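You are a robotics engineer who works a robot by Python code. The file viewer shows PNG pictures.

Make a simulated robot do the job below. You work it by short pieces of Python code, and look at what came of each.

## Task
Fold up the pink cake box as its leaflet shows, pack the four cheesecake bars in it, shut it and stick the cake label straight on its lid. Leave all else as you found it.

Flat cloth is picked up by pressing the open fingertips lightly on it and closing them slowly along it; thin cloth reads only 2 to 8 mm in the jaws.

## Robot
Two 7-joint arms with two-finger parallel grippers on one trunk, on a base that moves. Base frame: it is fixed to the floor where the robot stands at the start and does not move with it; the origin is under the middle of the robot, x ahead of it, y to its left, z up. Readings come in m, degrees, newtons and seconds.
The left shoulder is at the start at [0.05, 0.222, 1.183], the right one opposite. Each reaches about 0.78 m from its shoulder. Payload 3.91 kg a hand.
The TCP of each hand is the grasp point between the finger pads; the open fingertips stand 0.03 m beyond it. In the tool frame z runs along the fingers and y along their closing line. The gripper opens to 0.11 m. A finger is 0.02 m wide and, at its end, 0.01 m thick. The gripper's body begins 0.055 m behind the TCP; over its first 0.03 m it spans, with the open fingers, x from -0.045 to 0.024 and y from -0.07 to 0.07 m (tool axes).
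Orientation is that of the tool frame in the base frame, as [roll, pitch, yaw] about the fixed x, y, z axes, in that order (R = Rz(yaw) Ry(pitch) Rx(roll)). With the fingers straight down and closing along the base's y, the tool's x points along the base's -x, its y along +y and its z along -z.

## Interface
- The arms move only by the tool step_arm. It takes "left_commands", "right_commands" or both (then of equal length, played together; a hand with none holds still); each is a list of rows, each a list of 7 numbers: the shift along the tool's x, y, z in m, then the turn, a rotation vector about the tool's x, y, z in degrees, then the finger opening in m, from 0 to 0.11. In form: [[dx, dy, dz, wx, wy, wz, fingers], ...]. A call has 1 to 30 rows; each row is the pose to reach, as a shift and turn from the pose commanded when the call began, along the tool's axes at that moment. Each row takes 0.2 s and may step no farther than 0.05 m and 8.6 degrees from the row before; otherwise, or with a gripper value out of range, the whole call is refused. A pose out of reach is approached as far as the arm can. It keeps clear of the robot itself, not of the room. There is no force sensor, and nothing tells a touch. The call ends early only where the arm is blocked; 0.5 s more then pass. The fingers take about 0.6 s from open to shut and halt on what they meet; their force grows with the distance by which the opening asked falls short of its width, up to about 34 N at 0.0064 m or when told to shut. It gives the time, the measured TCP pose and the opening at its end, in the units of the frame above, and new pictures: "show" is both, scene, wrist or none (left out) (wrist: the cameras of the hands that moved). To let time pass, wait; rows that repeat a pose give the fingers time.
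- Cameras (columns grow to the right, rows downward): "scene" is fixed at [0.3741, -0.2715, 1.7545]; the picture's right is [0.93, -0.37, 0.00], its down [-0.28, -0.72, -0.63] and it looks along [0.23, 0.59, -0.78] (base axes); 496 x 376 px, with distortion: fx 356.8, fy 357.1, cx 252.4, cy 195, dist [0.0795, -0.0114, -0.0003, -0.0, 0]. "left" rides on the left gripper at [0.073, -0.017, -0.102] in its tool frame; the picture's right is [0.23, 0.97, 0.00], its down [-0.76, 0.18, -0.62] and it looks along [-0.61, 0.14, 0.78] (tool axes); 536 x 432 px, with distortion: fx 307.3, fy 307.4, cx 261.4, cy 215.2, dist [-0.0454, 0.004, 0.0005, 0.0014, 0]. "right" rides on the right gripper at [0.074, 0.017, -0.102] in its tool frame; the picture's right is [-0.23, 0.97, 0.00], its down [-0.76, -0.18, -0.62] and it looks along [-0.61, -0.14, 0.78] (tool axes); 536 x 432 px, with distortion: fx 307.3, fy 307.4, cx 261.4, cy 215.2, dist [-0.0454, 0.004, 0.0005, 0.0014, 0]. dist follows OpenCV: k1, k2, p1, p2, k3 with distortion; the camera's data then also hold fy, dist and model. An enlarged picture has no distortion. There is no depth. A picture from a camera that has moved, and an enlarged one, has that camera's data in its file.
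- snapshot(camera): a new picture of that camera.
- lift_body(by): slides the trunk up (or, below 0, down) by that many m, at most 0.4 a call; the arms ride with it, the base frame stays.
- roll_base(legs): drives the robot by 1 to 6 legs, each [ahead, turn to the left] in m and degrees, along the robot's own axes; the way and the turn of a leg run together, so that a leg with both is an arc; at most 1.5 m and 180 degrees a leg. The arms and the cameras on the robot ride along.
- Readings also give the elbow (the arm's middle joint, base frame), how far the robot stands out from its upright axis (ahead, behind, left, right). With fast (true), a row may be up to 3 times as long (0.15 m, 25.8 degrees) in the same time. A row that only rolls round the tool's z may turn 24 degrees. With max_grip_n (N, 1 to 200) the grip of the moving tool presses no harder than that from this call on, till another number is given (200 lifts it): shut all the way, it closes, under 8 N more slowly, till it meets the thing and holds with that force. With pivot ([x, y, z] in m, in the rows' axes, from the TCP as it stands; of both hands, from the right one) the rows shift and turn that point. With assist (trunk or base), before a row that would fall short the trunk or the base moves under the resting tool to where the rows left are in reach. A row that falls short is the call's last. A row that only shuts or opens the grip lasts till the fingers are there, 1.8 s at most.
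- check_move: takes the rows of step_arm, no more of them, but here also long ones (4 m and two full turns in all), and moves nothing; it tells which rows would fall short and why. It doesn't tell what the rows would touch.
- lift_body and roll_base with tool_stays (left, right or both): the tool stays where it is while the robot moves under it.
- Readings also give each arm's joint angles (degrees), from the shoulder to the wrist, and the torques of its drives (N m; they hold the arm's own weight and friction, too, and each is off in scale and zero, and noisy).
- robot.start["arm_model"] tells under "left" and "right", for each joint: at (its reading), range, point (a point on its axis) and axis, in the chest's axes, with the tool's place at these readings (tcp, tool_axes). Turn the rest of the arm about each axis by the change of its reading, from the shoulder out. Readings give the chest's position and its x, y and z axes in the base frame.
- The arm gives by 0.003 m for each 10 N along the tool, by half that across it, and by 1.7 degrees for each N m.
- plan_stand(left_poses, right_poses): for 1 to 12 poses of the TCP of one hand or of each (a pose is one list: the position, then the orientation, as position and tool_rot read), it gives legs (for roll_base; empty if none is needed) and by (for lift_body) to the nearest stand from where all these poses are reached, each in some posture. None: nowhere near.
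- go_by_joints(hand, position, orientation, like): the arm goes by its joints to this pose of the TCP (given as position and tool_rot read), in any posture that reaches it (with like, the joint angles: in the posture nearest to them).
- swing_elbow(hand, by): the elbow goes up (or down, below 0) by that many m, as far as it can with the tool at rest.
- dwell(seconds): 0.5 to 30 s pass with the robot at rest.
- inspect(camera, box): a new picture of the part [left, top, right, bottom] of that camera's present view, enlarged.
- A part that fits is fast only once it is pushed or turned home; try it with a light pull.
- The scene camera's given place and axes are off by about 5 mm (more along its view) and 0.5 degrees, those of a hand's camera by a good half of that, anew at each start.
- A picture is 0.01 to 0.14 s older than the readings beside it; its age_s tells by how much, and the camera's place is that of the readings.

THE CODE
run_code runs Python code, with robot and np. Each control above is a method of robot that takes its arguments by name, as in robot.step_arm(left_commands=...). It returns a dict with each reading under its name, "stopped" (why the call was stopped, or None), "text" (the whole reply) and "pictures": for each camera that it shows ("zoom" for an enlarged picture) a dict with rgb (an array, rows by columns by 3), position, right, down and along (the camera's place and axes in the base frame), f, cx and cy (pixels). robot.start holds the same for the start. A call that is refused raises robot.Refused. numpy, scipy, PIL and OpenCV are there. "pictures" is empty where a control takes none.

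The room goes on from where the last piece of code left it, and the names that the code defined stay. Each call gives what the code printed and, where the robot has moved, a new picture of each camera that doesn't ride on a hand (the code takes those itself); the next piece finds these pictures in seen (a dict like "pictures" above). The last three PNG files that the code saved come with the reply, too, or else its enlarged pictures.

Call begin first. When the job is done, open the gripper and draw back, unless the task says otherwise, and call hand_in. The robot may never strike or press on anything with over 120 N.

Request:
begin()

```text
The code runs in /workdir/runs/start0.
clock: 0.0
left_position: [0.2999, 0.4431, 1.1693]
left_tool_rot: [-179.9, 0.2, -179.9]
left_finger_gap: 0.1102
left_joint angles: [23.0, 112.9, -4.8, 107.5, 116.4, -101.2, 14.6]
left_joint torques: [3.41, 9.04, 4.35, -1.11, 0.1, -0.07, -0.06]
left_elbow: [0.0241, 0.4964, 1.2946]
right_position: [0.4038, 0.0035, 1.1025]
right_tool_rot: [180.0, 0.0, 180.0]
right_finger_gap: 0.1098
right_joint angles: [94.5, 12.4, -74.7, 92.7, -84.6, 105.9, -98.3]
right_joint torques: [13.63, -0.29, 5.37, 0.04, -0.08, -0.1, -0.07]
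right_elbow: [0.344, -0.2654, 1.2106]
trunk travel left (down, up): [-0.425, 0.057]
robot x, y, heading: [-0.0007, -0.0018, -0.0]
stands out: [0.448, 0.293, 0.563, 0.328]
chest position: [-0.0004, -0.0001, 1.1824]
chest axes: [[1.0, 0.0, 0.0], [0.0, 1.0, 0.0], [0.0, 0.0, 1.0]]
at 0 s; pictures: scene
```

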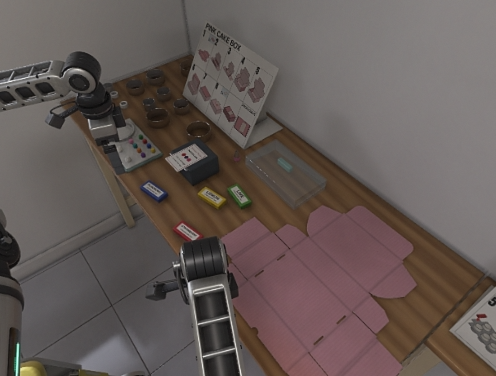

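```python
import json, time
from PIL import Image
print({k:v for k,v in robot.start.items() if k not in ('pictures','text')})
print(robot.start['text'])
def save(p,name):
    Image.fromarray(p['rgb']).save(name)
r=robot.inspect(camera='scene',box=[180,15,290,150]); save(r['pictures']['zoom'],'a.png')
print(r['text'])
r=robot.inspect(camera='scene',box=[120,110,340,250]); save(r['pictures']['zoom'],'b.png')
r=robot.inspect(camera='scene',box=[200,180,440,376]); save(r['pictures']['zoom'],'c.png')
print({k:v for k,v in r['pictures']['zoom'].items() if k!='rgb'}, r['pictures']['zoom']['rgb'].shape)
```

```text
{'stopped': None, 'clock': 0.0, 'left_position': [0.2999, 0.4431, 1.1693], 'left_tool_rot': [-179.9, 0.2, -179.9], 'left_finger_gap': 0.1102, 'left_joint angles': [23.0, 112.9, -4.8, 107.5, 116.4, -101.2, 14.6], 'left_joint torques': [3.41, 9.04, 4.35, -1.11, 0.1, -0.07, -0.06], 'left_elbow': [0.0241, 0.4964, 1.2946], 'right_position': [0.4038, 0.0035, 1.1025], 'right_tool_rot': [180.0, 0.0, 180.0], 'right_finger_gap': 0.1098, 'right_joint angles': [94.5, 12.4, -74.7, 92.7, -84.6, 105.9, -98.3], 'right_joint torques': [13.63, -0.29, 5.37, 0.04, -0.08, -0.1, -0.07], 'right_elbow': [0.344, -0.2654, 1.2106], 'trunk travel left (down, up)': [-0.425, 0.057], 'robot x, y, heading': [-0.0007, -0.0018, -0.0], 'stands out': [0.448, 0.293, 0.563, 0.328], 'chest position': [-0.0004, -0.0001, 1.1824], 'chest axes': [[1.0, 0.0, 0.0], [0.0, 1.0, 0.0], [0.0, 0.0, 1.0]], 'arm_model': {'left': {'at': [23.02, 112.88, -4.84, 107.5, 116.43, -101.22, 14.61], 'range': [[-66.0, 170.0], [-23.0, 147.0], [-147.0, 147.0], [2.0, 144.0], [-164.0, 164.0], [-115.0, 115.0], [-172.0, 172.0]], 'point': [[0.05, 0.1578, 0.0], [0.05, 0.2222, 0.0], [0.0364, 0.3045, 0.032], [0.0237, 0.4971, 0.1129], [0.114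, 0.4922, 0.1397], [0.2999, 0.4441, 0.178], [0.3, 0.4441, 0.123]], 'axis': [[0.0, -1.0, 0.0], [0.9204, 0.0, 0.391], [0.1521, -0.9213, -0.3579], [0.2813, 0.3875, -0.8779], [-0.9494, 0.2457, -0.1957], [-0.2505, -0.9681, -0.0005], [-0.0012, -0.0002, 1.0]], 'slides': [False, False, False, False, False, False, False], 'tcp': [0.3001, 0.4441, -0.012], 'tool_axes': [[-1.0, -0.0018, -0.0012], [-0.0019, 1.0, 0.0002], [0.0012, 0.0002, -1.0]]}, 'right': {'at': [94.5, 12.41, -74.71, 92.72, -84.64, 105.94, -98.33], 'range': [[-66.0, 170.0], [-23.0, 147.0], [-147.0, 147.0], [2.0, 144.0], [-164.0, 164.0], [-115.0, 115.0], [-172.0, 172.0]], 'point': [[0.05, -0.1578, 0.0], [0.05, -0.2222, 0.0], [0.1369, -0.2414, 0.0068], [0.3435, -0.2674, 0.0284], [0.376, -0.1831, 0.0556], [0.4033, 0.0032, 0.1094], [0.4033, 0.0032, 0.0544]], 'axis': [[0.0, -1.0, 0.0], [0.0785, 0.0, -0.9969], [0.9736, -0.2149, 0.0766], [-0.1322, -0.2575, 0.9572], [0.1396, 0.9512, 0.2752], [-0.9894, 0.1452, 0.0], [0.0001, 0.0005, -1.0]], 'slides': [False, False, False, False, False, False, False], 'tcp': [0.4033, 0.0033, -0.0806], 'tool_axes': [[-1.0, 0.0004, -0.0001], [0.0004, 1.0, 0.0005], [0.0001, 0.0005, -1.0]]}}}
clock: 0.0
left_position: [0.2999, 0.4431, 1.1693]
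left_tool_rot: [-179.9, 0.2, -179.9]
left_finger_gap: 0.1102
left_joint angles: [23.0, 112.9, -4.8, 107.5, 116.4, -101.2, 14.6]
left_joint torques: [3.41, 9.04, 4.35, -1.11, 0.1, -0.07, -0.06]
left_elbow: [0.0241, 0.4964, 1.2946]
right_position: [0.4038, 0.0035, 1.1025]
right_tool_rot: [180.0, 0.0, 180.0]
right_finger_gap: 0.1098
right_joint angles: [94.5, 12.4, -74.7, 92.7, -84.6, 105.9, -98.3]
right_joint torques: [13.63, -0.29, 5.37, 0.04, -0.08, -0.1, -0.07]
right_elbow: [0.344, -0.2654, 1.2106]
trunk travel left (down, up): [-0.425, 0.057]
robot x, y, heading: [-0.0007, -0.0018, -0.0]
stands out: [0.448, 0.293, 0.563, 0.328]
chest position: [-0.0004, -0.0001, 1.1824]
chest axes: [[1.0, 0.0, 0.0], [0.0, 1.0, 0.0], [0.0, 0.0, 1.0]]
2.85 times; it has an f, cx and cy of its own
{'position': array([ 0.3741, -0.2715,  1.7545]), 'right': array([ 0.9303, -0.3668,  0.    ]), 'down': array([-0.2846, -0.7217, -0.631 ]), 'along': array([ 0.2315,  0.587 , -0.7758]), 'f': 696.5, 'cx': 119.5, 'cy': 29.1, 'age_s': 0.032} (375, 496, 3)
at 0 s; pictures: a.png, b.png, c.png
```

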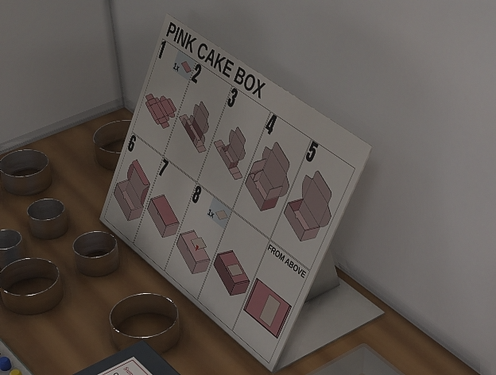

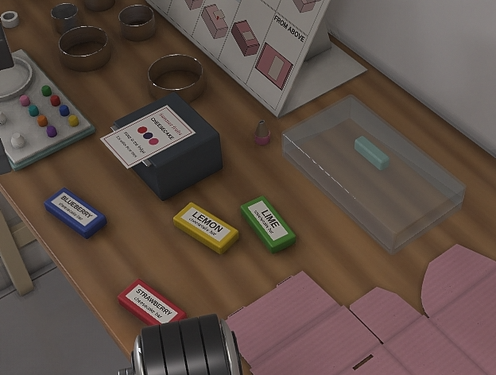

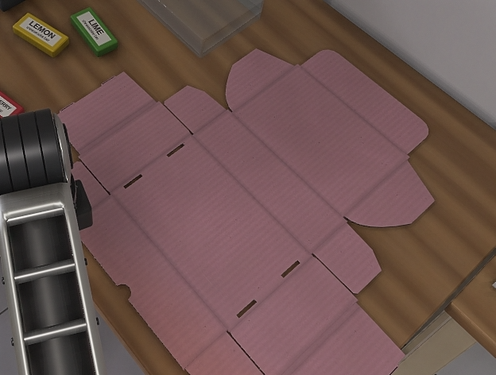

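```python
import cv2
from scipy.spatial.transform import Rotation as Rot
for c in ['left','right']:
    r=robot.snapshot(camera=c); p=r['pictures'][c]; save(p,c+'.png'); print({k:v for k,v in p.items() if k!='rgb'})
    print(r['text'])
print(r.keys())
```

```text
{'position': array([0.2276, 0.4264, 1.2737]), 'right': array([-0.2291,  0.9734, -0.0017]), 'down': array([0.7603, 0.1801, 0.6241]), 'along': array([ 0.6078,  0.1417, -0.7813]), 'f': 307.3, 'cx': 261.4, 'cy': 215.2, 'fy': 307.4, 'dist': array([-0.0454,  0.004 ,  0.0005,  0.0014,  0.    ]), 'model': 'radial', 'age_s': 0.037}
taken
{'position': array([0.3305, 0.0205, 1.2052]), 'right': array([2.276e-01, 9.737e-01, 2.000e-04]), 'down': array([ 0.7616, -0.1782,  0.6232]), 'along': array([ 0.6068, -0.1416, -0.7821]), 'f': 307.3, 'cx': 261.4, 'cy': 215.2, 'fy': 307.4, 'dist': array([-0.0454,  0.004 ,  0.0005,  0.0014,  0.    ]), 'model': 'radial', 'age_s': 0.026}
taken
dict_keys(['stopped', 'text', 'taken', 'pictures'])
at 0 s; pictures: left.png, right.png
```

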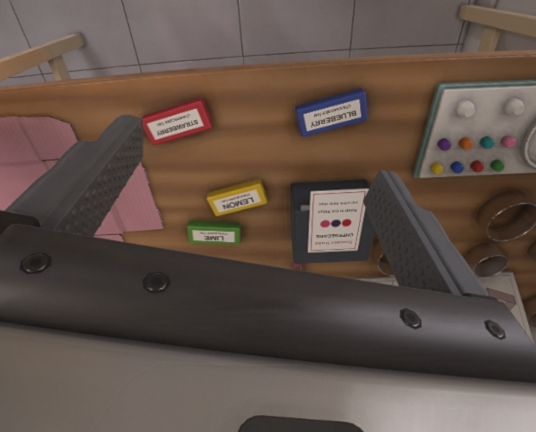

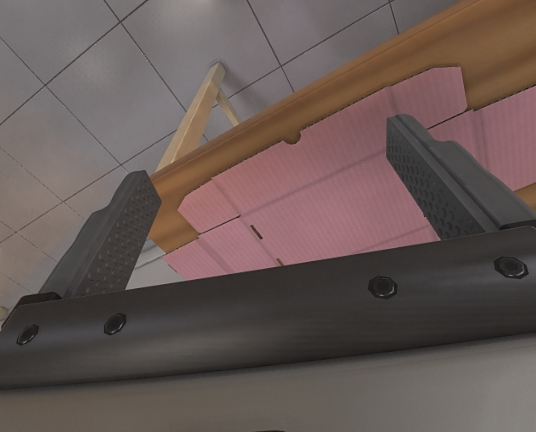

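```python
open('/workdir/h.py','w').write('''
import numpy as np, cv2
from PIL import Image, ImageDraw
from scipy.spatial.transform import Rotation as Rot, Slerp
def save(p,name,scale=1):
    im=Image.fromarray(p['rgb'] if isinstance(p,dict) else p)
    if scale!=1: im=im.resize((int(im.width*scale),int(im.height*scale)),Image.LANCZOS)
    im.save(name)
def KD(p):
    K=np.array([[p['f'],0,p['cx']],[0,p.get('fy',p['f']),p['cy']],[0,0,1.]])
    D=np.array(p.get('dist',np.zeros(5)),float)
    return K,D
def CR(p):
    M=np.array([p['right'],p['down'],p['along']]).T
    u,s,vt=np.linalg.svd(M); return u@vt
def ray(p,uv):
    K,D=KD(p)
    n=cv2.undistortPoints(np.array([[uv]],float),K,D)[0,0]
    d=CR(p)@np.array([n[0],n[1],1.]); return np.array(p['position'],float),d/np.linalg.norm(d)
def onz(p,uv,z):
    o,d=ray(p,uv); return o+d*(z-o[2])/d[2]
def onplane(p,uv,p0,n):
    o,d=ray(p,uv); return o+d*np.dot(np.array(p0)-o,n)/np.dot(d,n)
def proj(p,X):
    K,D=KD(p); X=np.array(X,float).reshape(-1,3)
    c=(X-np.array(p['position']))@CR(p)
    return cv2.projectPoints(c,np.zeros(3),np.zeros(3),K,D)[0][:,0]
def tri(*pairs):
    A=np.zeros((3,3));b=np.zeros(3);rs=[]
    for p,uv in pairs:
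        o,d=ray(p,uv);M=np.eye(3)-np.outer(d,d);A+=M;b+=M@o;rs.append((o,M))
    X=np.linalg.solve(A,b)
    return X,[round(float(np.linalg.norm(M@(X-o))),4) for o,M in rs]
''')
exec(open('/workdir/h.py').read())
np.set_printoptions(precision=4,suppress=True,linewidth=160)
S0=robot.snapshot(camera='scene')['pictures']['scene']
L0=robot.snapshot(camera='left')['pictures']['left']
R0=robot.snapshot(camera='right')['pictures']['right']
print(S0.keys())
print('lime',tri((S0,(239,194)),(L0,(214,236))))
print('lemon',tri((S0,(211,196)),(L0,(237,198))))
print('blue',tri((S0,(153,190)),(L0,(333,114))))
print('straw',tri((S0,(188,232)),(L0,(177,123))))
print('notch',tri((S0,(257,331)),(R0,(292,143))))
```

```text
dict_keys(['position', 'right', 'down', 'along', 'f', 'cx', 'cy', 'fy', 'dist', 'model', 'age_s', 'rgb'])
lime (array([0.6046, 0.4254, 0.8664]), [0.0053, 0.0053])
lemon (array([0.5178, 0.4518, 0.8624]), [0.0036, 0.0036])
blue (array([0.3521, 0.5562, 0.8503]), [0.0052, 0.0052])
straw (array([0.4137, 0.347 , 0.858 ]), [0.003, 0.003])
notch (array([0.5017, 0.0143, 0.8402]), [0.0072, 0.0072])
at 0 s; pictures: none, as the robot has not moved
```

```python
open('/workdir/h.py','a').write('''
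def ortho(p,z,x0,x1,y0,y1,res=0.001,grid=0.1,T=None):
    # picture: up = +x, right = -y ; T: 4x4 frame->base
    xs=np.arange(x1,x0,-res); ys=np.arange(y1,y0,-res)
    X,Y=np.meshgrid(xs,ys,indexing='ij')
    P=np.stack([X,Y,np.full_like(X,z)],-1).reshape(-1,3)
    if T is not None: P=P@T[:3,:3].T+T[:3,3]
    K,D=KD(p); c=(P-np.array(p['position']))@CR(p)
    xn=c[:,0]/c[:,2]; yn=c[:,1]/c[:,2]; r2=xn*xn+yn*yn
    k=1+D[0]*r2+D[1]*r2*r2
    xd=xn*k+2*D[2]*xn*yn+D[3]*(r2+2*xn*xn); yd=yn*k+D[2]*(r2+2*yn*yn)+2*D[3]*xn*yn
    u=K[0,0]*xd+K[0,2]; v=K[1,1]*yd+K[1,2]
    bad=(c[:,2]<=0)|(r2>2.5); u[bad]=-10; v[bad]=-10
    im=cv2.remap(p['rgb'],u.reshape(X.shape).astype(np.float32),v.reshape(X.shape).astype(np.float32),cv2.INTER_CUBIC)
    if grid:
        im=np.ascontiguousarray(im)
        for g in np.arange(np.ceil(x0/grid)*grid,x1,grid):
            r=int(round((x1-g)/res)); cv2.putText(im,'%.2f'%g,(2,r-2),0,0.4,(255,255,0),1)
            for h in np.arange(np.ceil(y0/grid)*grid,y1,grid):
                cc=int(round((y1-h)/res)); cv2.drawMarker(im,(cc,r),(0,255,255),cv2.MARKER_CROSS,7,1)
        for h in np.arange(np.ceil(y0/grid)*grid,y1,grid):
            cc=int(round((y1-h)/res)); cv2.putText(im,'%.2f'%h,(cc+2,12),0,0.4,(255,255,0),1)
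    return im
''')
exec(open('/workdir/h.py').read())
save(ortho(S0,0.84,0.1,1.2,-0.5,1.2,res=0.0015),'a.png')
```

```text
at 0 s; pictures: a.png
```

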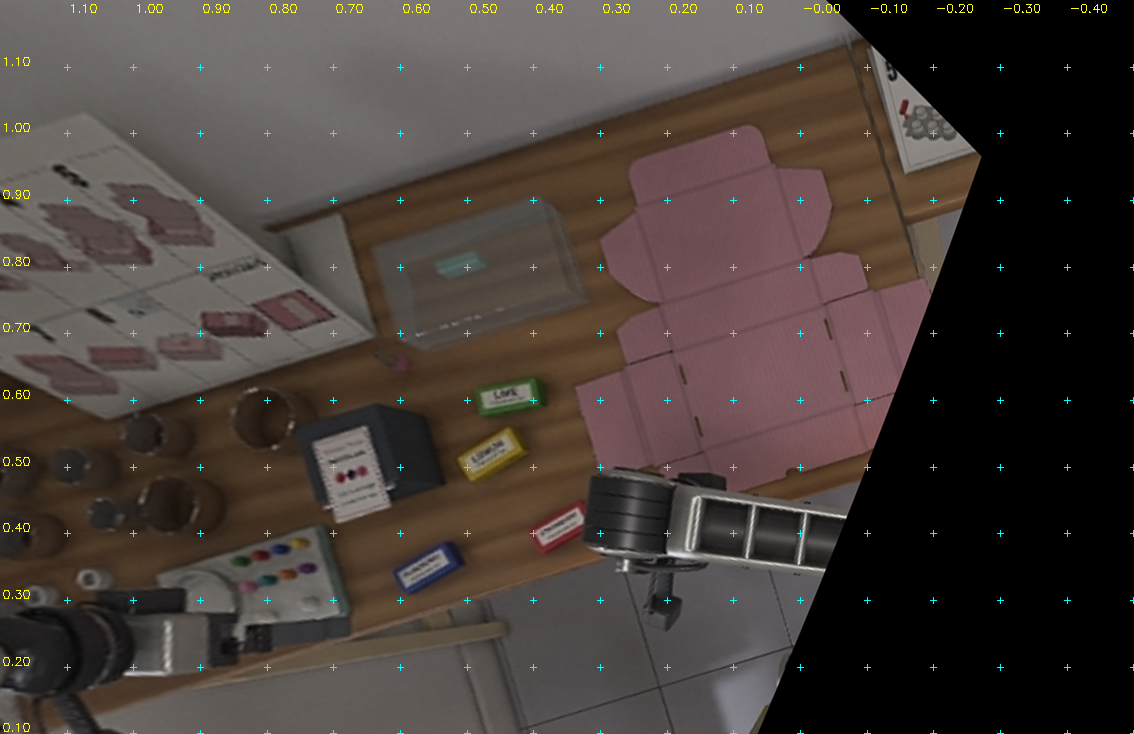

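```python
open('/workdir/m.py','w').write('''
ST={}
CMD={}
def eul(r): return Rot.from_euler('xyz',r,degrees=True).as_matrix()
def toeul(R): return Rot.from_matrix(R).as_euler('xyz',degrees=True)
def upd(r):
    for k,v in r.items():
        if k not in ('pictures','text'): ST[k]=v
    return r
def meas(h): return np.array(ST[h+'_position'],float),eul(ST[h+'_tool_rot'])
def sync(hs=('left','right')):
    for h in hs:
        p,R=meas(h); g=CMD[h][2] if h in CMD else 0.11
        CMD[h]=(p,R,g)
def rv(v): return Rot.from_rotvec(np.radians(np.array(v,float))).as_matrix()
def frame(z,y=None,x=None):
    z=np.array(z,float); z/=np.linalg.norm(z)
    if y is not None:
        y=np.array(y,float); y=y-z*np.dot(y,z); y/=np.linalg.norm(y); x=np.cross(y,z)
    else:
        x=np.array(x,float); x=x-z*np.dot(x,z); x/=np.linalg.norm(x); y=np.cross(z,x)
    return np.array([x,y,z]).T
def fill(h,wps):
    cur=CMD[h]; out=[]
    for w in wps:
        w=list(w)+[None]*(3-len(w))
        cur=(np.array(w[0],float) if w[0] is not None else cur[0], w[1] if w[1] is not None else cur[1], w[2] if w[2] is not None else cur[2])
        out.append(cur)
    return out
def nseg(a,b,v,w,gv):
    d=np.linalg.norm(b[0]-a[0]); an=np.degrees(Rot.from_matrix(a[1].T@b[1]).magnitude())
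    return max(1,int(np.ceil(max(d/v,an/w,abs(b[2]-a[2])/gv)-1e-6)))
def interp(a,b,n):
    r=Rot.from_matrix(a[1].T@b[1]).as_rotvec()
    return [(a[0]+(b[0]-a[0])*t, a[1]@Rot.from_rotvec(r*t).as_matrix(), a[2]+(b[2]-a[2])*t) for t in np.arange(1,n+1)/n]
def torows(base,poses):
    p0,R0=base[0],base[1]
    return [[float(x) for x in R0.T@(p-p0)]+[float(x) for x in np.degrees(Rot.from_matrix(R0.T@R).as_rotvec())]+[float(min(0.11,max(0,g)))] for p,R,g in poses]
def plan(L=None,R=None,v=0.03,w=7,gv=1):
    W={}
    if L is not None: W['left']=fill('left',L)
    if R is not None: W['right']=fill('right',R)
    n=max(len(x) for x in W.values())
    for h in W: W[h]=W[h]+[W[h][-1]]*(n-len(W[h]))
    P={h:[] for h in W}; cur={h:CMD[h] for h in W}
    for i in range(n):
        k=max(nseg(cur[h],W[h][i],v,w,gv) for h in W)
        for h in W: P[h]+=interp(cur[h],W[h][i],k); cur[h]=W[h][i]
    return P
def move(L=None,R=None,v=0.03,w=7,gv=1,quiet=False,**kw):
    P=plan(L,R,v,w,gv); n=len(list(P.values())[0]); r=None
    for i in range(0,n,30):
        a={h+'_commands':torows(CMD[h],P[h][i:i+30]) for h in P}
        r=upd(robot.step_arm(**a,**kw))
        for h in P: CMD[h]=P[h][i:i+30][-1]
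        if r['stopped']:
            print('STOPPED',r['stopped']); print(r['text'][:600]); sync(list(P)); break
    if not quiet:
        for h in P: rep(h)
    return r
def rep(h):
    p,R=meas(h); c=CMD[h]
    print(h,'p',p,'err mm',np.round((p-c[0])*1000,1),'rot err',np.round(np.degrees(Rot.from_matrix(R@c[1].T).as_rotvec()),1),'gap',ST[h+'_finger_gap'],'q',ST[h+'_joint angles'])
def check(L=None,R=None):
    a={}
    if L is not None: a['left_commands']=torows(CMD['left'],fill('left',L))
    if R is not None: a['right_commands']=torows(CMD['right'],fill('right',R))
    r=robot.check_move(**a); print(r['text']); return r
def snap(c): return robot.snapshot(camera=c)['pictures'][c]
def zoom(c,box): return robot.inspect(camera=c,box=[int(round(b)) for b in box])['pictures']['zoom']
def joints(h,p,R,like=None):
    kw={} if like is None else {'like':[float(x) for x in like]}
    r=upd(robot.go_by_joints(hand=h,position=[float(x) for x in p],orientation=[float(x) for x in toeul(R)],**kw)); sync([h]); rep(h)
    if r['stopped']: print('STOPPED',r['stopped'])
    return r
''')
exec(open('/workdir/m.py').read())
upd(robot.start); sync()
a=np.radians(17); fw=np.array([np.cos(a),np.sin(a),0]); lf=np.array([-np.sin(a),np.cos(a),0]); up=np.array([0,0,1.])
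t=np.radians(42)
Rl=frame(fw*np.sin(t)-up*np.cos(t),y=lf)
check(L=[([0.44,0.74,1.14],Rl)])
```

```text
every row is in reach
at 0 s; pictures: scene
```

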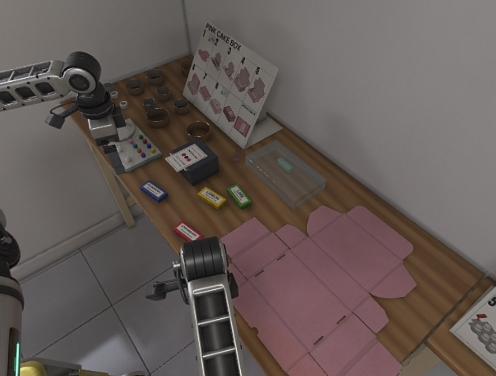

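```python
move(L=[([0.44,0.74,1.14],Rl)])
p=snap('left'); save(p['rgb'][::-1,::-1],'a.png',1.5)
```

```text
left p [0.4402 0.7405 1.1412] err mm [0.2 0.5 1.2] rot err [-0.1  0.2 -0.1] gap 0.1102 q [-29.3, 106.2, 22.5, 42.2, 123.4, -57.1, -27.7]
at 3 s; pictures: scene, a.png
```

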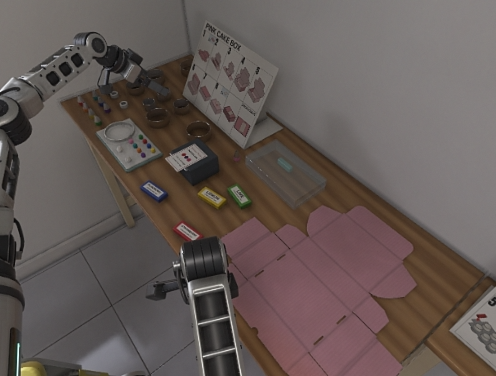

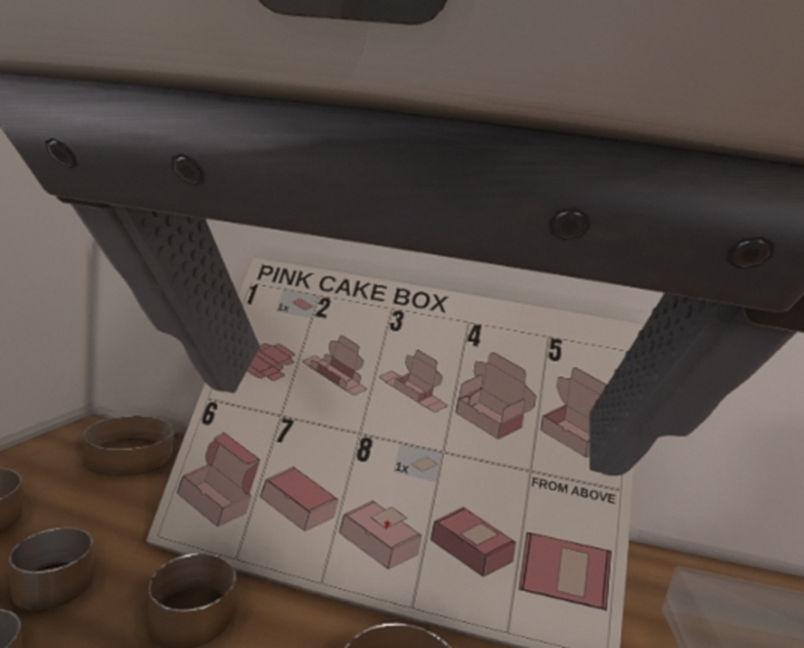

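```python
def zf(c,box,name,scale=2,W=536,H=432,s=1.5):
    l,t,r_,b=[x/s for x in box]
    z=zoom(c,[W-r_,H-b,W-l,H-t]); save(z['rgb'][::-1,::-1],name,scale); return z
zf('left',[290,310,390,410],'a.png')
zf('left',[365,325,465,425],'b.png')
zf('left',[440,335,560,450],'c.png')
```

```text
at 3 s; pictures: a.png, b.png, c.png
```

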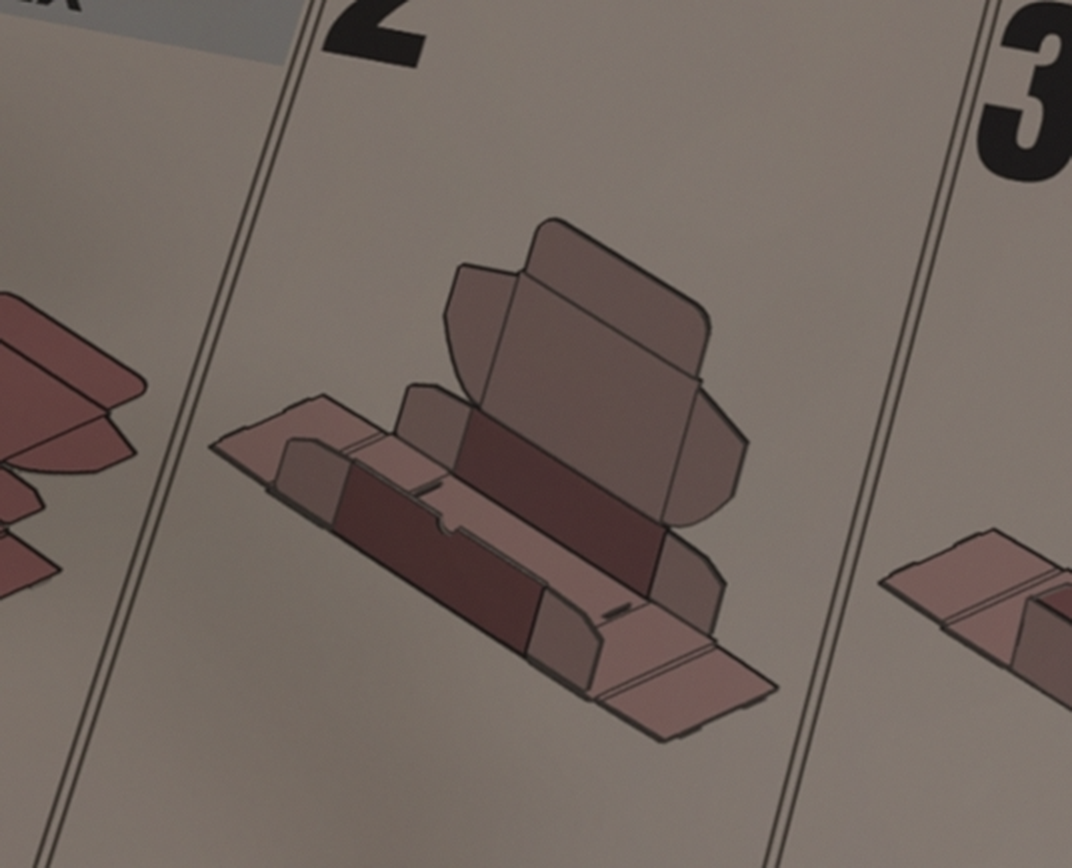

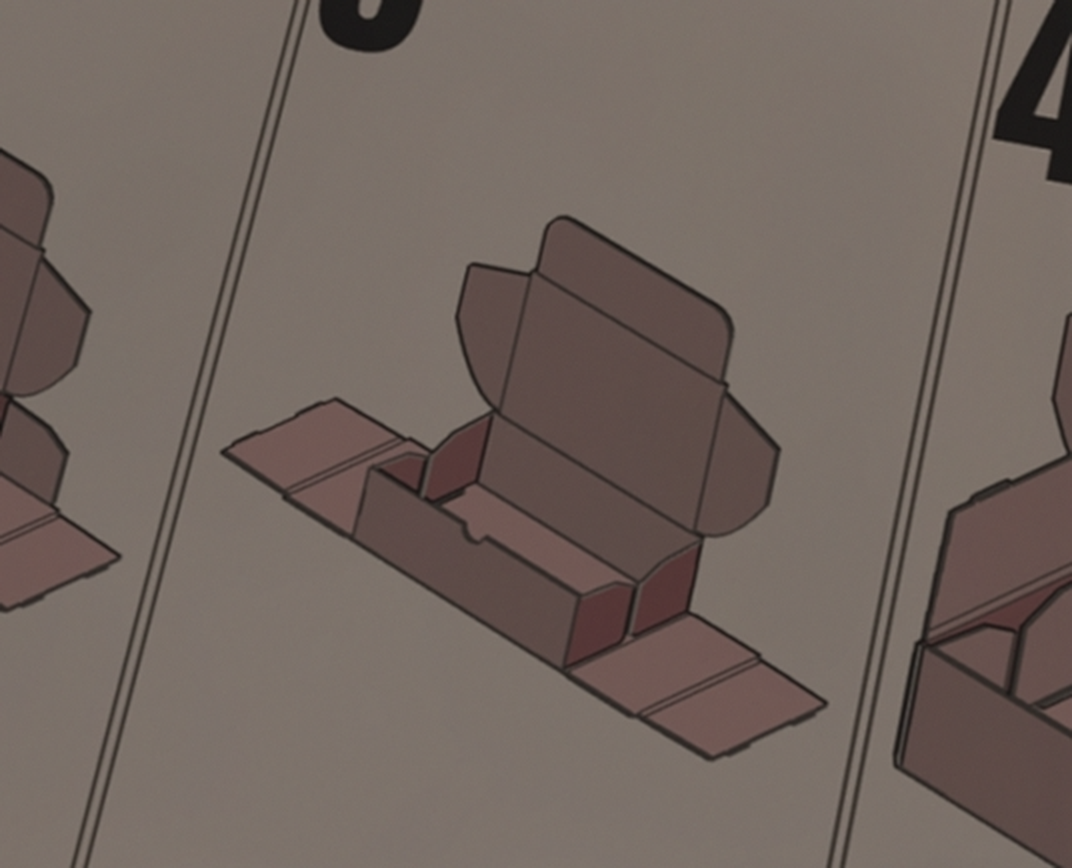

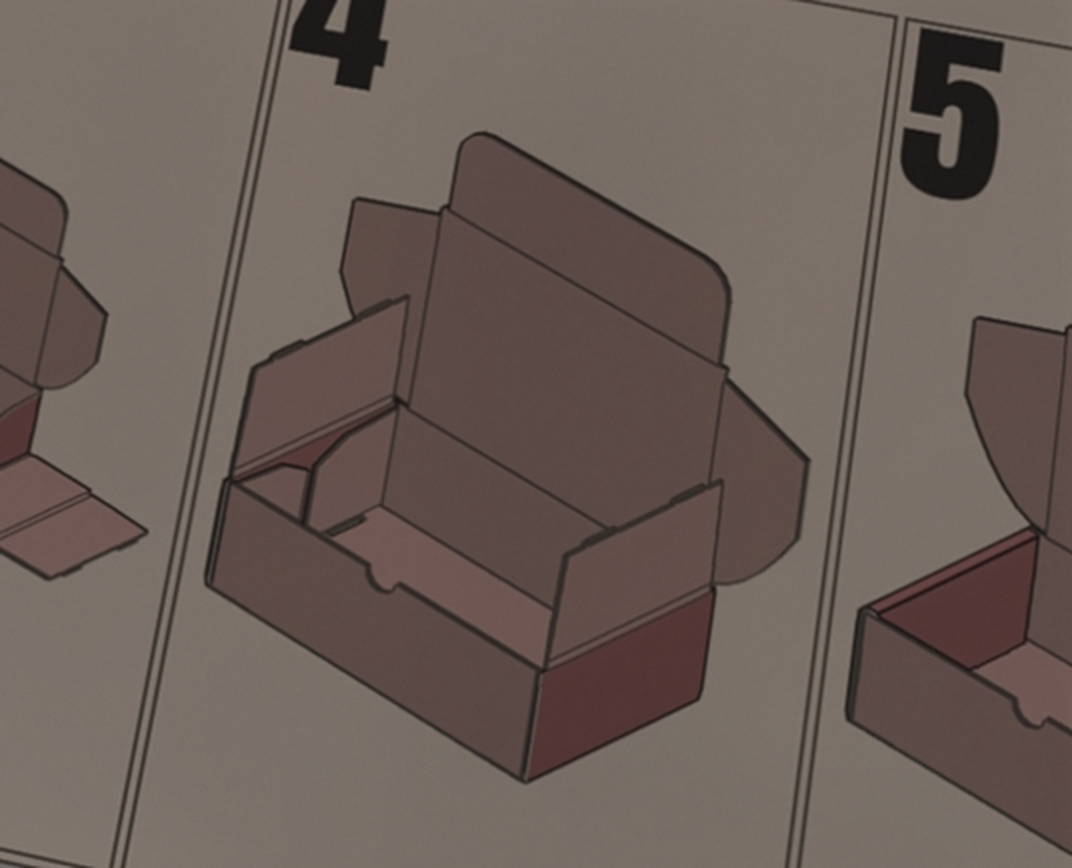

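```python
zf('left',[160,410,345,550],'a.png')
zf('left',[325,435,525,595],'b.png')
zf('left',[490,470,650,630],'c.png')
```

```text
at 3 s; pictures: a.png, b.png, c.png
```

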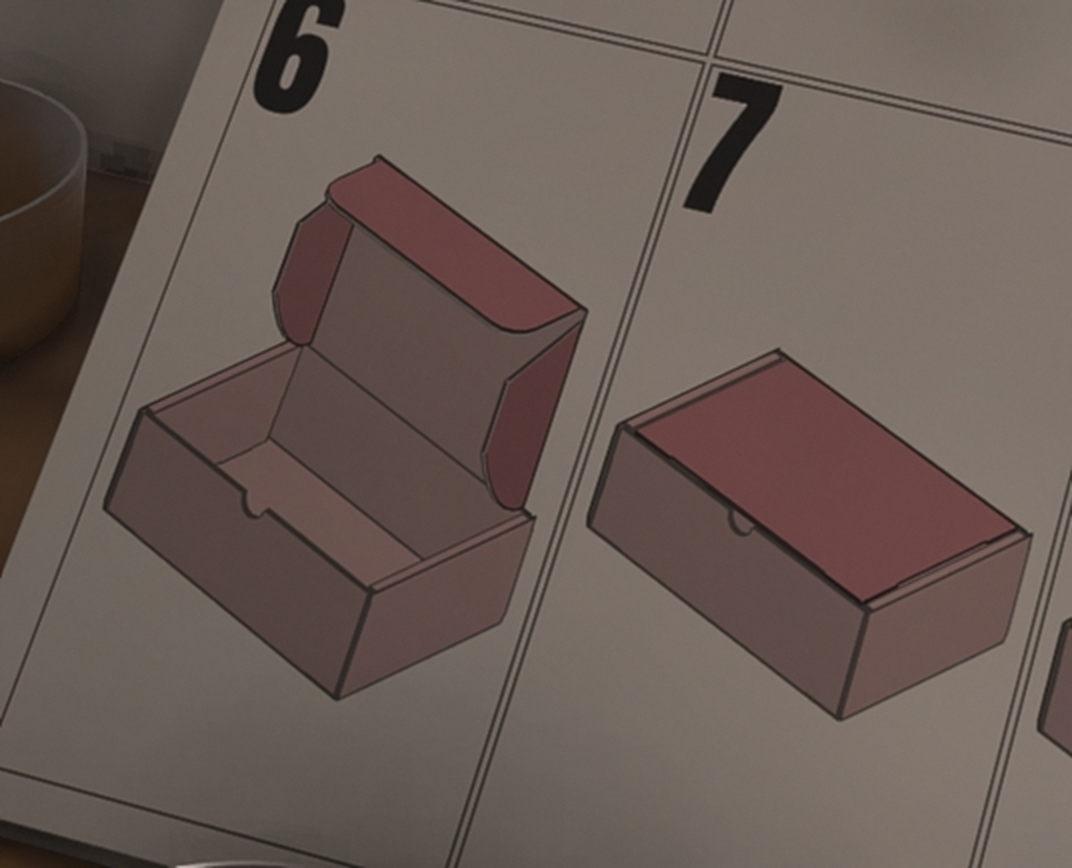

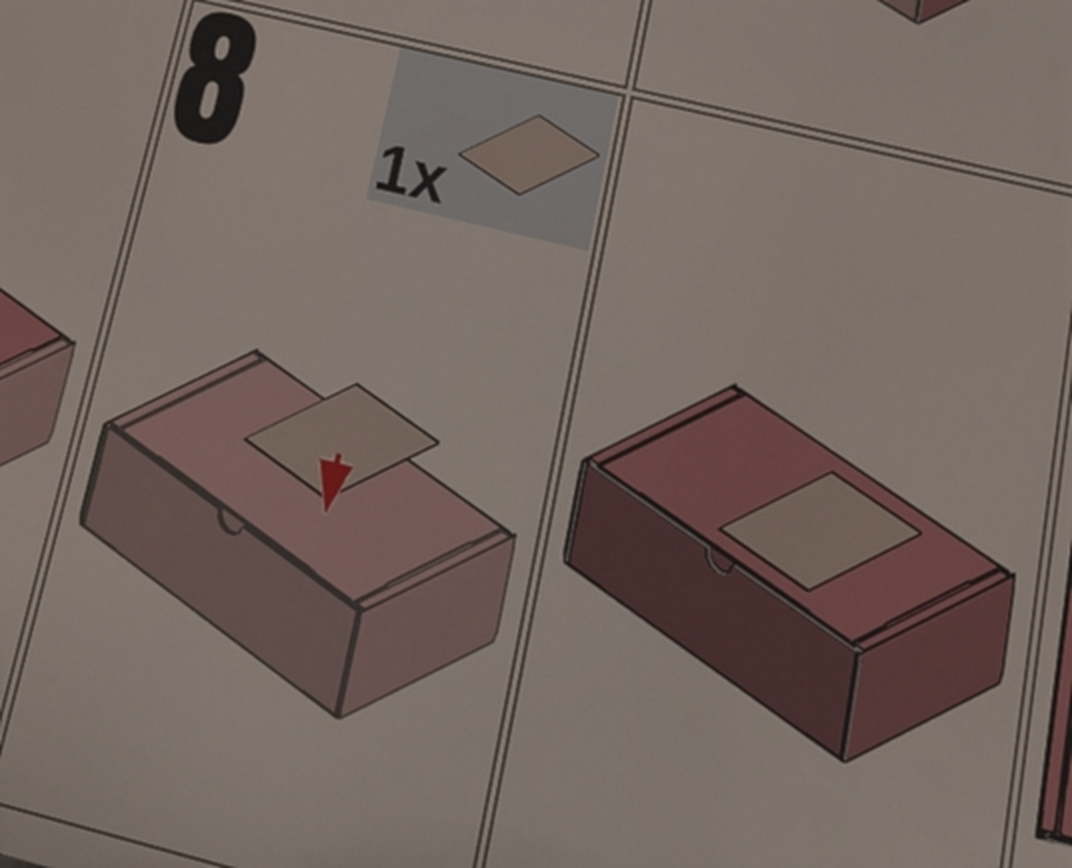

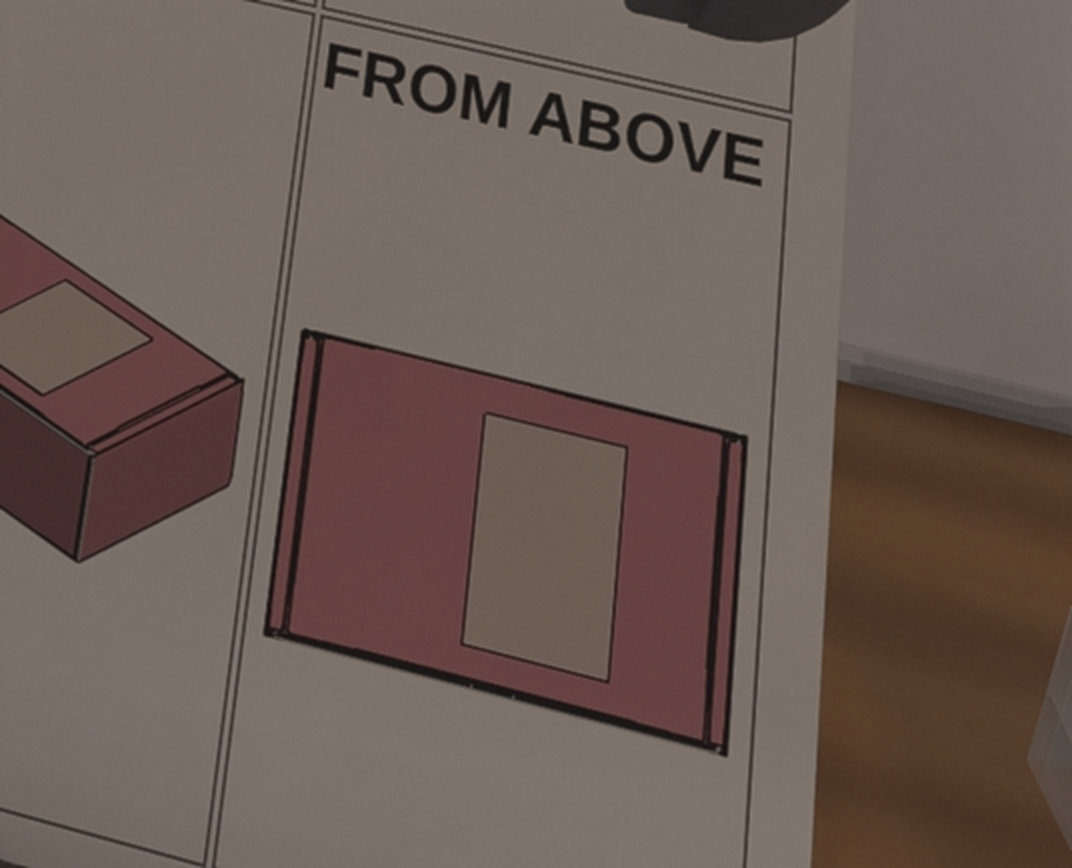

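```python
src=np.float32([[303,330],[747,436],[726,755],[265,634]])
Hm=cv2.getPerspectiveTransform(src,np.float32([[0,0],[1,0],[1,1],[0,1]]))
print(cv2.perspectiveTransform(np.float32([[[485,413],[627,447],[609,682],[461,643],[320,338],[727,440]]]),Hm))
move(L=[(None,None,0.0)])
p=snap('left'); save(p['rgb'][::-1,::-1],'a.png',1.5)
zf('left',[215,270,335,400],'b.png')
zf('left',[520,345,660,480],'c.png')
```

```text
[[[0.4267 0.1289]
  [0.7432 0.1279]
  [0.7455 0.8731]
  [0.4245 0.8712]
  [0.0406 0.0131]
  [0.9576 0.0282]]]
left p [0.4396 0.7421 1.1422] err mm [-0.4  2.1  2.2] rot err [ 0.4  0.1 -0.1] gap 0.0001 q [-29.1, 106.2, 22.3, 42.6, 123.0, -56.6, -27.5]
at 4 s; pictures: scene, a.png, b.png, c.png
```

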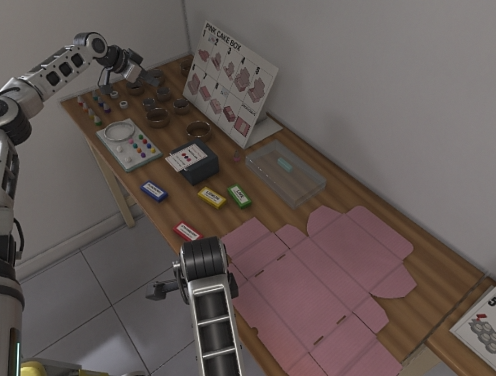

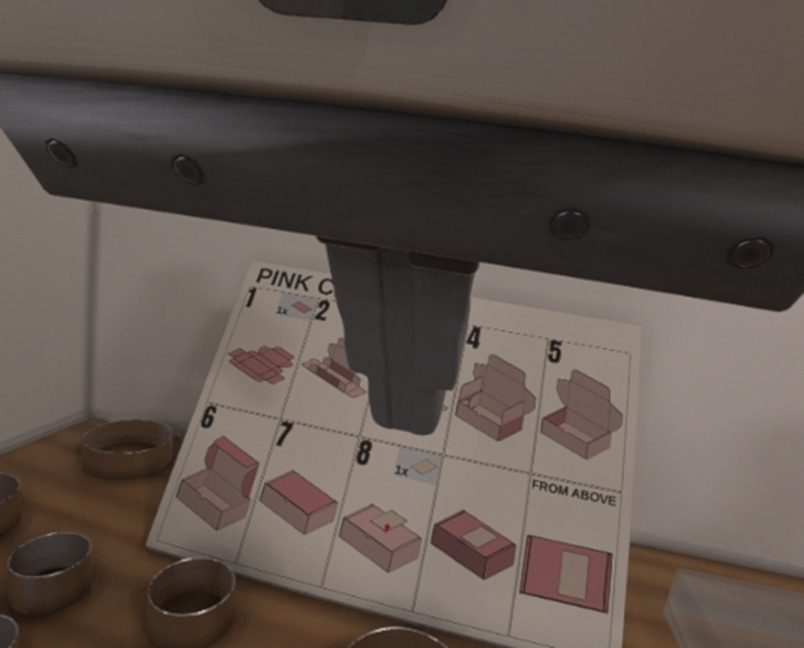

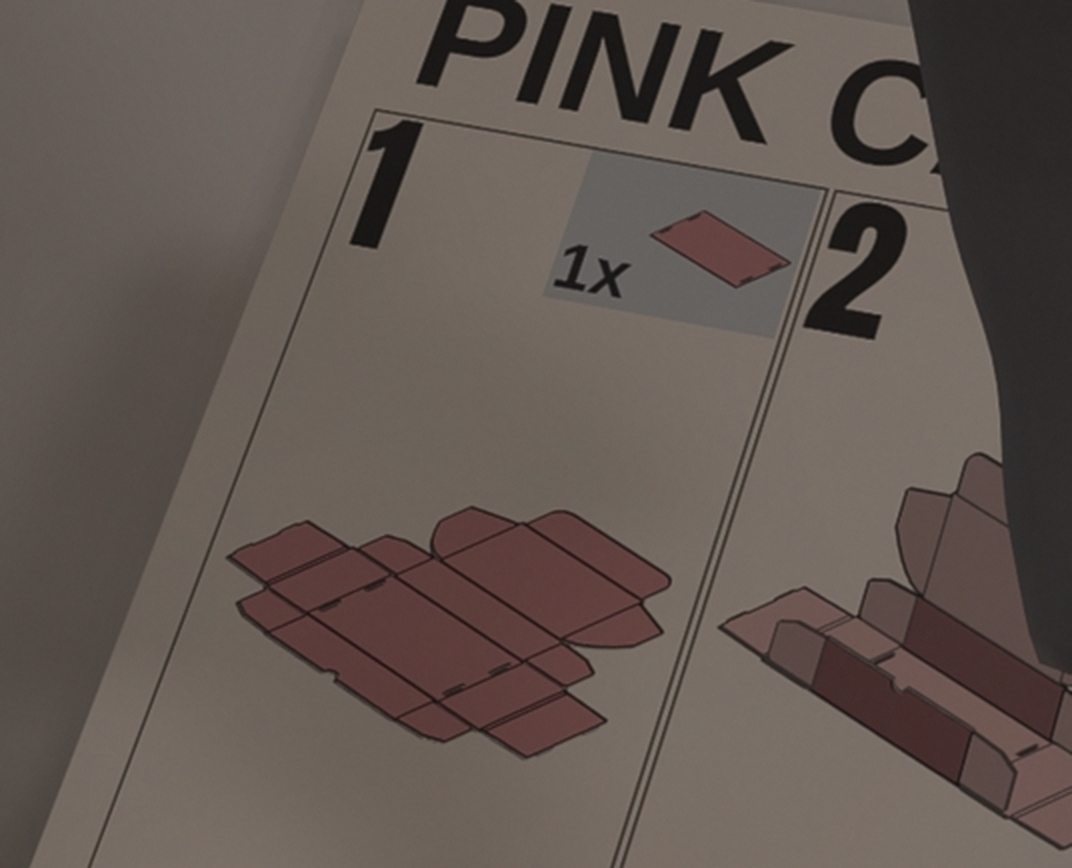

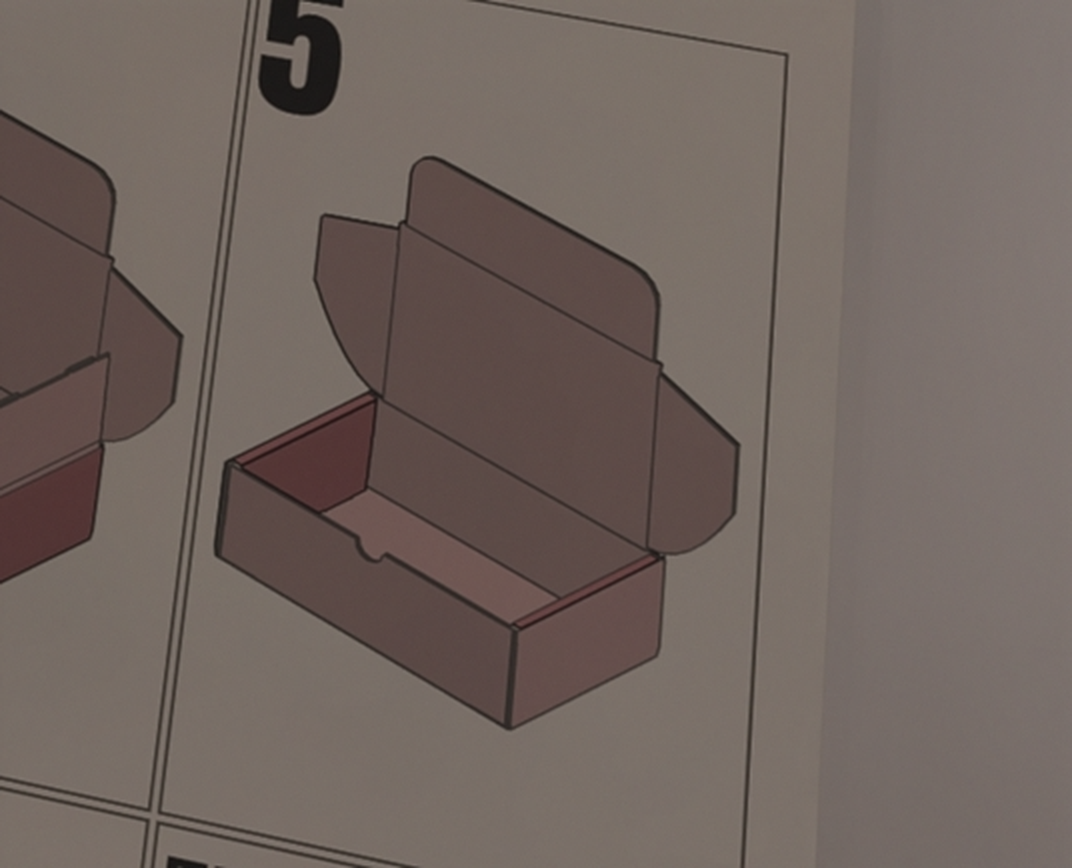

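```python
Rd=frame(-up,y=lf)
def tilt(deg): 
    t=np.radians(deg); return frame(fw*np.sin(t)-up*np.cos(t),y=lf)
move(L=[([0.33,0.42,1.15],Rd,0.11)],R=[([0.45,-0.25,1.15],Rd,0.11)])
S1=snap('scene'); 
z=zoom('scene',[205,190,435,376]); 
save(ortho(z,0.84,0.4,1.1,-0.3,0.4,res=0.0007),'a.png')
R1=snap('right'); save(R1,'b.png',1.5)
```

```text
left p [0.3292 0.4208 1.1501] err mm [-0.8  0.8  0.1] rot err [0.3 0.2 0.1] gap 0.11 q [7.9, 113.5, 5.7, 107.9, 116.3, -95.7, 35.8]
right p [ 0.4488 -0.2486  1.1498] err mm [-1.2  1.4 -0.2] rot err [ 0.2 -0.3 -0.1] gap 0.1098 q [106.6, 49.6, -83.2, 93.8, -77.4, 108.1, -149.9]
at 7 s; pictures: scene, a.png, b.png
```

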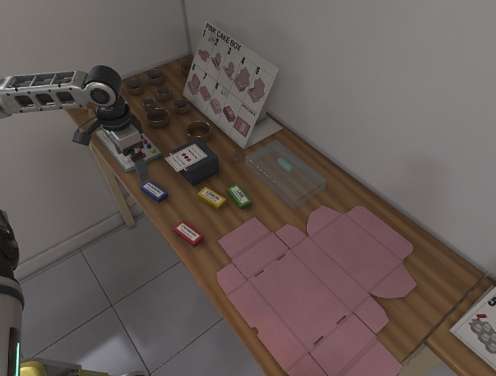

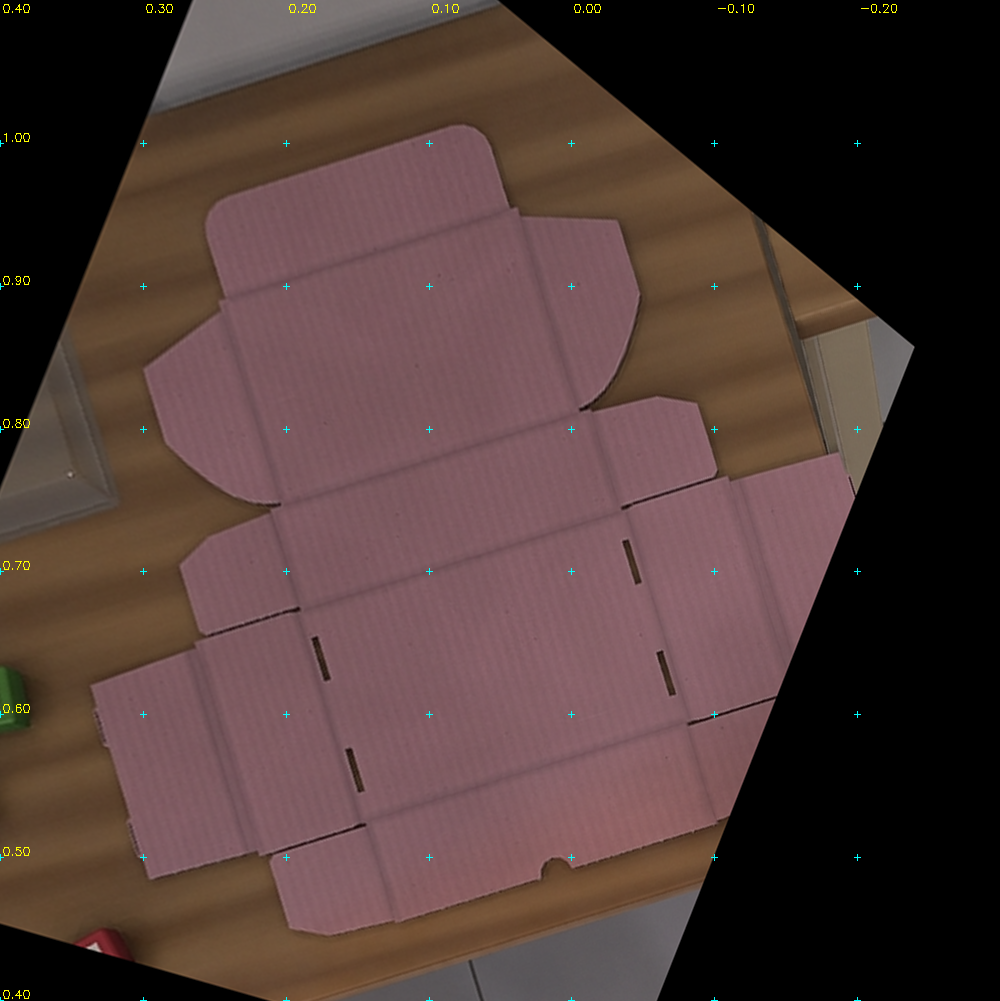

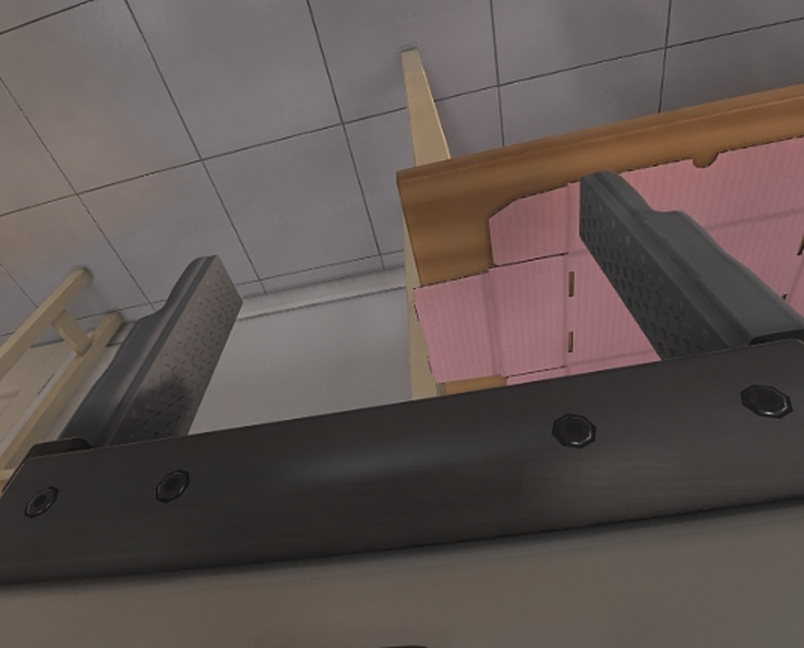

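```python
check(R=[([0.40,-0.25,1.15],tilt(-35))])
move(R=[([0.40,-0.25,1.15],tilt(-35),0.0)])
R1=snap('right'); save(R1,'b.png',1.5)
print(ST)
```

```text
every row is in reach
right p [ 0.4006 -0.2503  1.1492] err mm [ 0.6 -0.3 -0.8] rot err [-0.1 -0.  -0.1] gap 0.0 q [128.5, 32.8, -128.1, 81.3, -44.9, 115.3, -159.8]
{'stopped': None, 'clock': 8.0, 'left_position': [0.3296, 0.421, 1.1506], 'left_tool_rot': [179.7, -0.1, -162.9], 'left_finger_gap': 0.11, 'left_joint angles': [7.8, 113.4, 5.7, 107.7, 116.3, -95.7, 35.6], 'left_joint torques': [4.42, 9.66, 4.69, -1.44, 0.18, -0.15, -0.1], 'left_elbow': [0.0538, 0.4941, 1.3017], 'right_position': [0.4006, -0.2503, 1.1492], 'right_tool_rot': [-179.9, -35.0, -163.2], 'right_finger_gap': 0.0, 'right_joint angles': [128.5, 32.8, -128.1, 81.3, -44.9, 115.3, -159.8], 'right_joint torques': [12.86, -2.58, 4.25, -2.17, 0.02, 0.48, -0.08], 'right_elbow': [0.2623, -0.3674, 1.3336], 'trunk travel left (down, up)': [-0.425, 0.057], 'robot x, y, heading': [-0.0007, -0.0018, -0.0], 'stands out': [0.563, 0.293, 0.563, 0.445], 'chest position': [0.0002, -0.0003, 1.1821], 'chest axes': [[1.0, 0.0, -0.0001], [0.0, 1.0, 0.0], [0.0001, 0.0, 1.0]], 'arm_model': {'left': {'at': [23.02, 112.88, -4.84, 107.5, 116.43, -101.22, 14.61], 'range': [[-66.0, 170.0], [-23.0, 147.0], [-147.0, 147.0], [2.0, 144.0], [-164.0, 164.0], [-115.0, 115.0], [-172.0, 172.0]], 'point': [[0.05, 0.1578, 0.0], [0.05, 0.2222, 0.0], [0.0364, 0.3045, 0.032], [0.0237, 0.4971, 0.1129], [0.114, 0.4922, 0.1397], [0.2999, 0.4441, 0.178], [0.3, 0.4441, 0.123]], 'axis': [[0.0, -1.0, 0.0], [0.9204, 0.0, 0.391], [0.1521, -0.9213, -0.3579], [0.2813, 0.3875, -0.8779], [-0.9494, 0.2457, -0.1957], [-0.2505, -0.9681, -0.0005], [-0.0012, -0.0002, 1.0]], 'slides': [False, False, False, False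, False, False, False], 'tcp': [0.3001, 0.4441, -0.012], 'tool_axes': [[-1.0, -0.0018, -0.0012], [-0.0019, 1.0, 0.0002], [0.0012, 0.0002, -1.0]]}, 'right': {'at': [94.5, 12.41, -74.71, 92.72, -84.64, 105.94, -98.33], 'range': [[-66.0, 170.0], [-23.0, 147.0], [-147.0, 147.0], [2.0, 144.0], [-164.0, 164.0], [-115.0, 115.0], [-172.0, 172.0]], 'point': [[0.05, -0.1578, 0.0], [0.05, -0.2222, 0.0], [0.1369, -0.2414, 0.0068], [0.3435, -0.2674, 0.0284], [0.376, -0.1831, 0.0556], [0.4033, 0.0032, 0.1094], [0.4033, 0.0032, 0.0544]], 'axis': [[0.0, -1.0, 0.0], [0.0785, 0.0, -0.9969], [0.9736, -0.2149, 0.0766], [-0.1322, -0.2575, 0.9572], [0.1396, 0.9512, 0.2752], [-0.9894, 0.1452, 0.0], [0.0001, 0.0005, -1.0]], 'slides': [False, False, False, False, False, False, False], 'tcp': [0.4033, 0.0033, -0.0806], 'tool_axes': [[-1.0, 0.0004, -0.0001], [0.0004, 1.0, 0.0005], [0.0001, 0.0005, -1.0]]}}, "left joints allow a turn about the tool's z of": [210.0, -160.0], "right joints allow a turn about the tool's z of": [340.0, -10.0]}
at 8 s; pictures: scene, b.png
```

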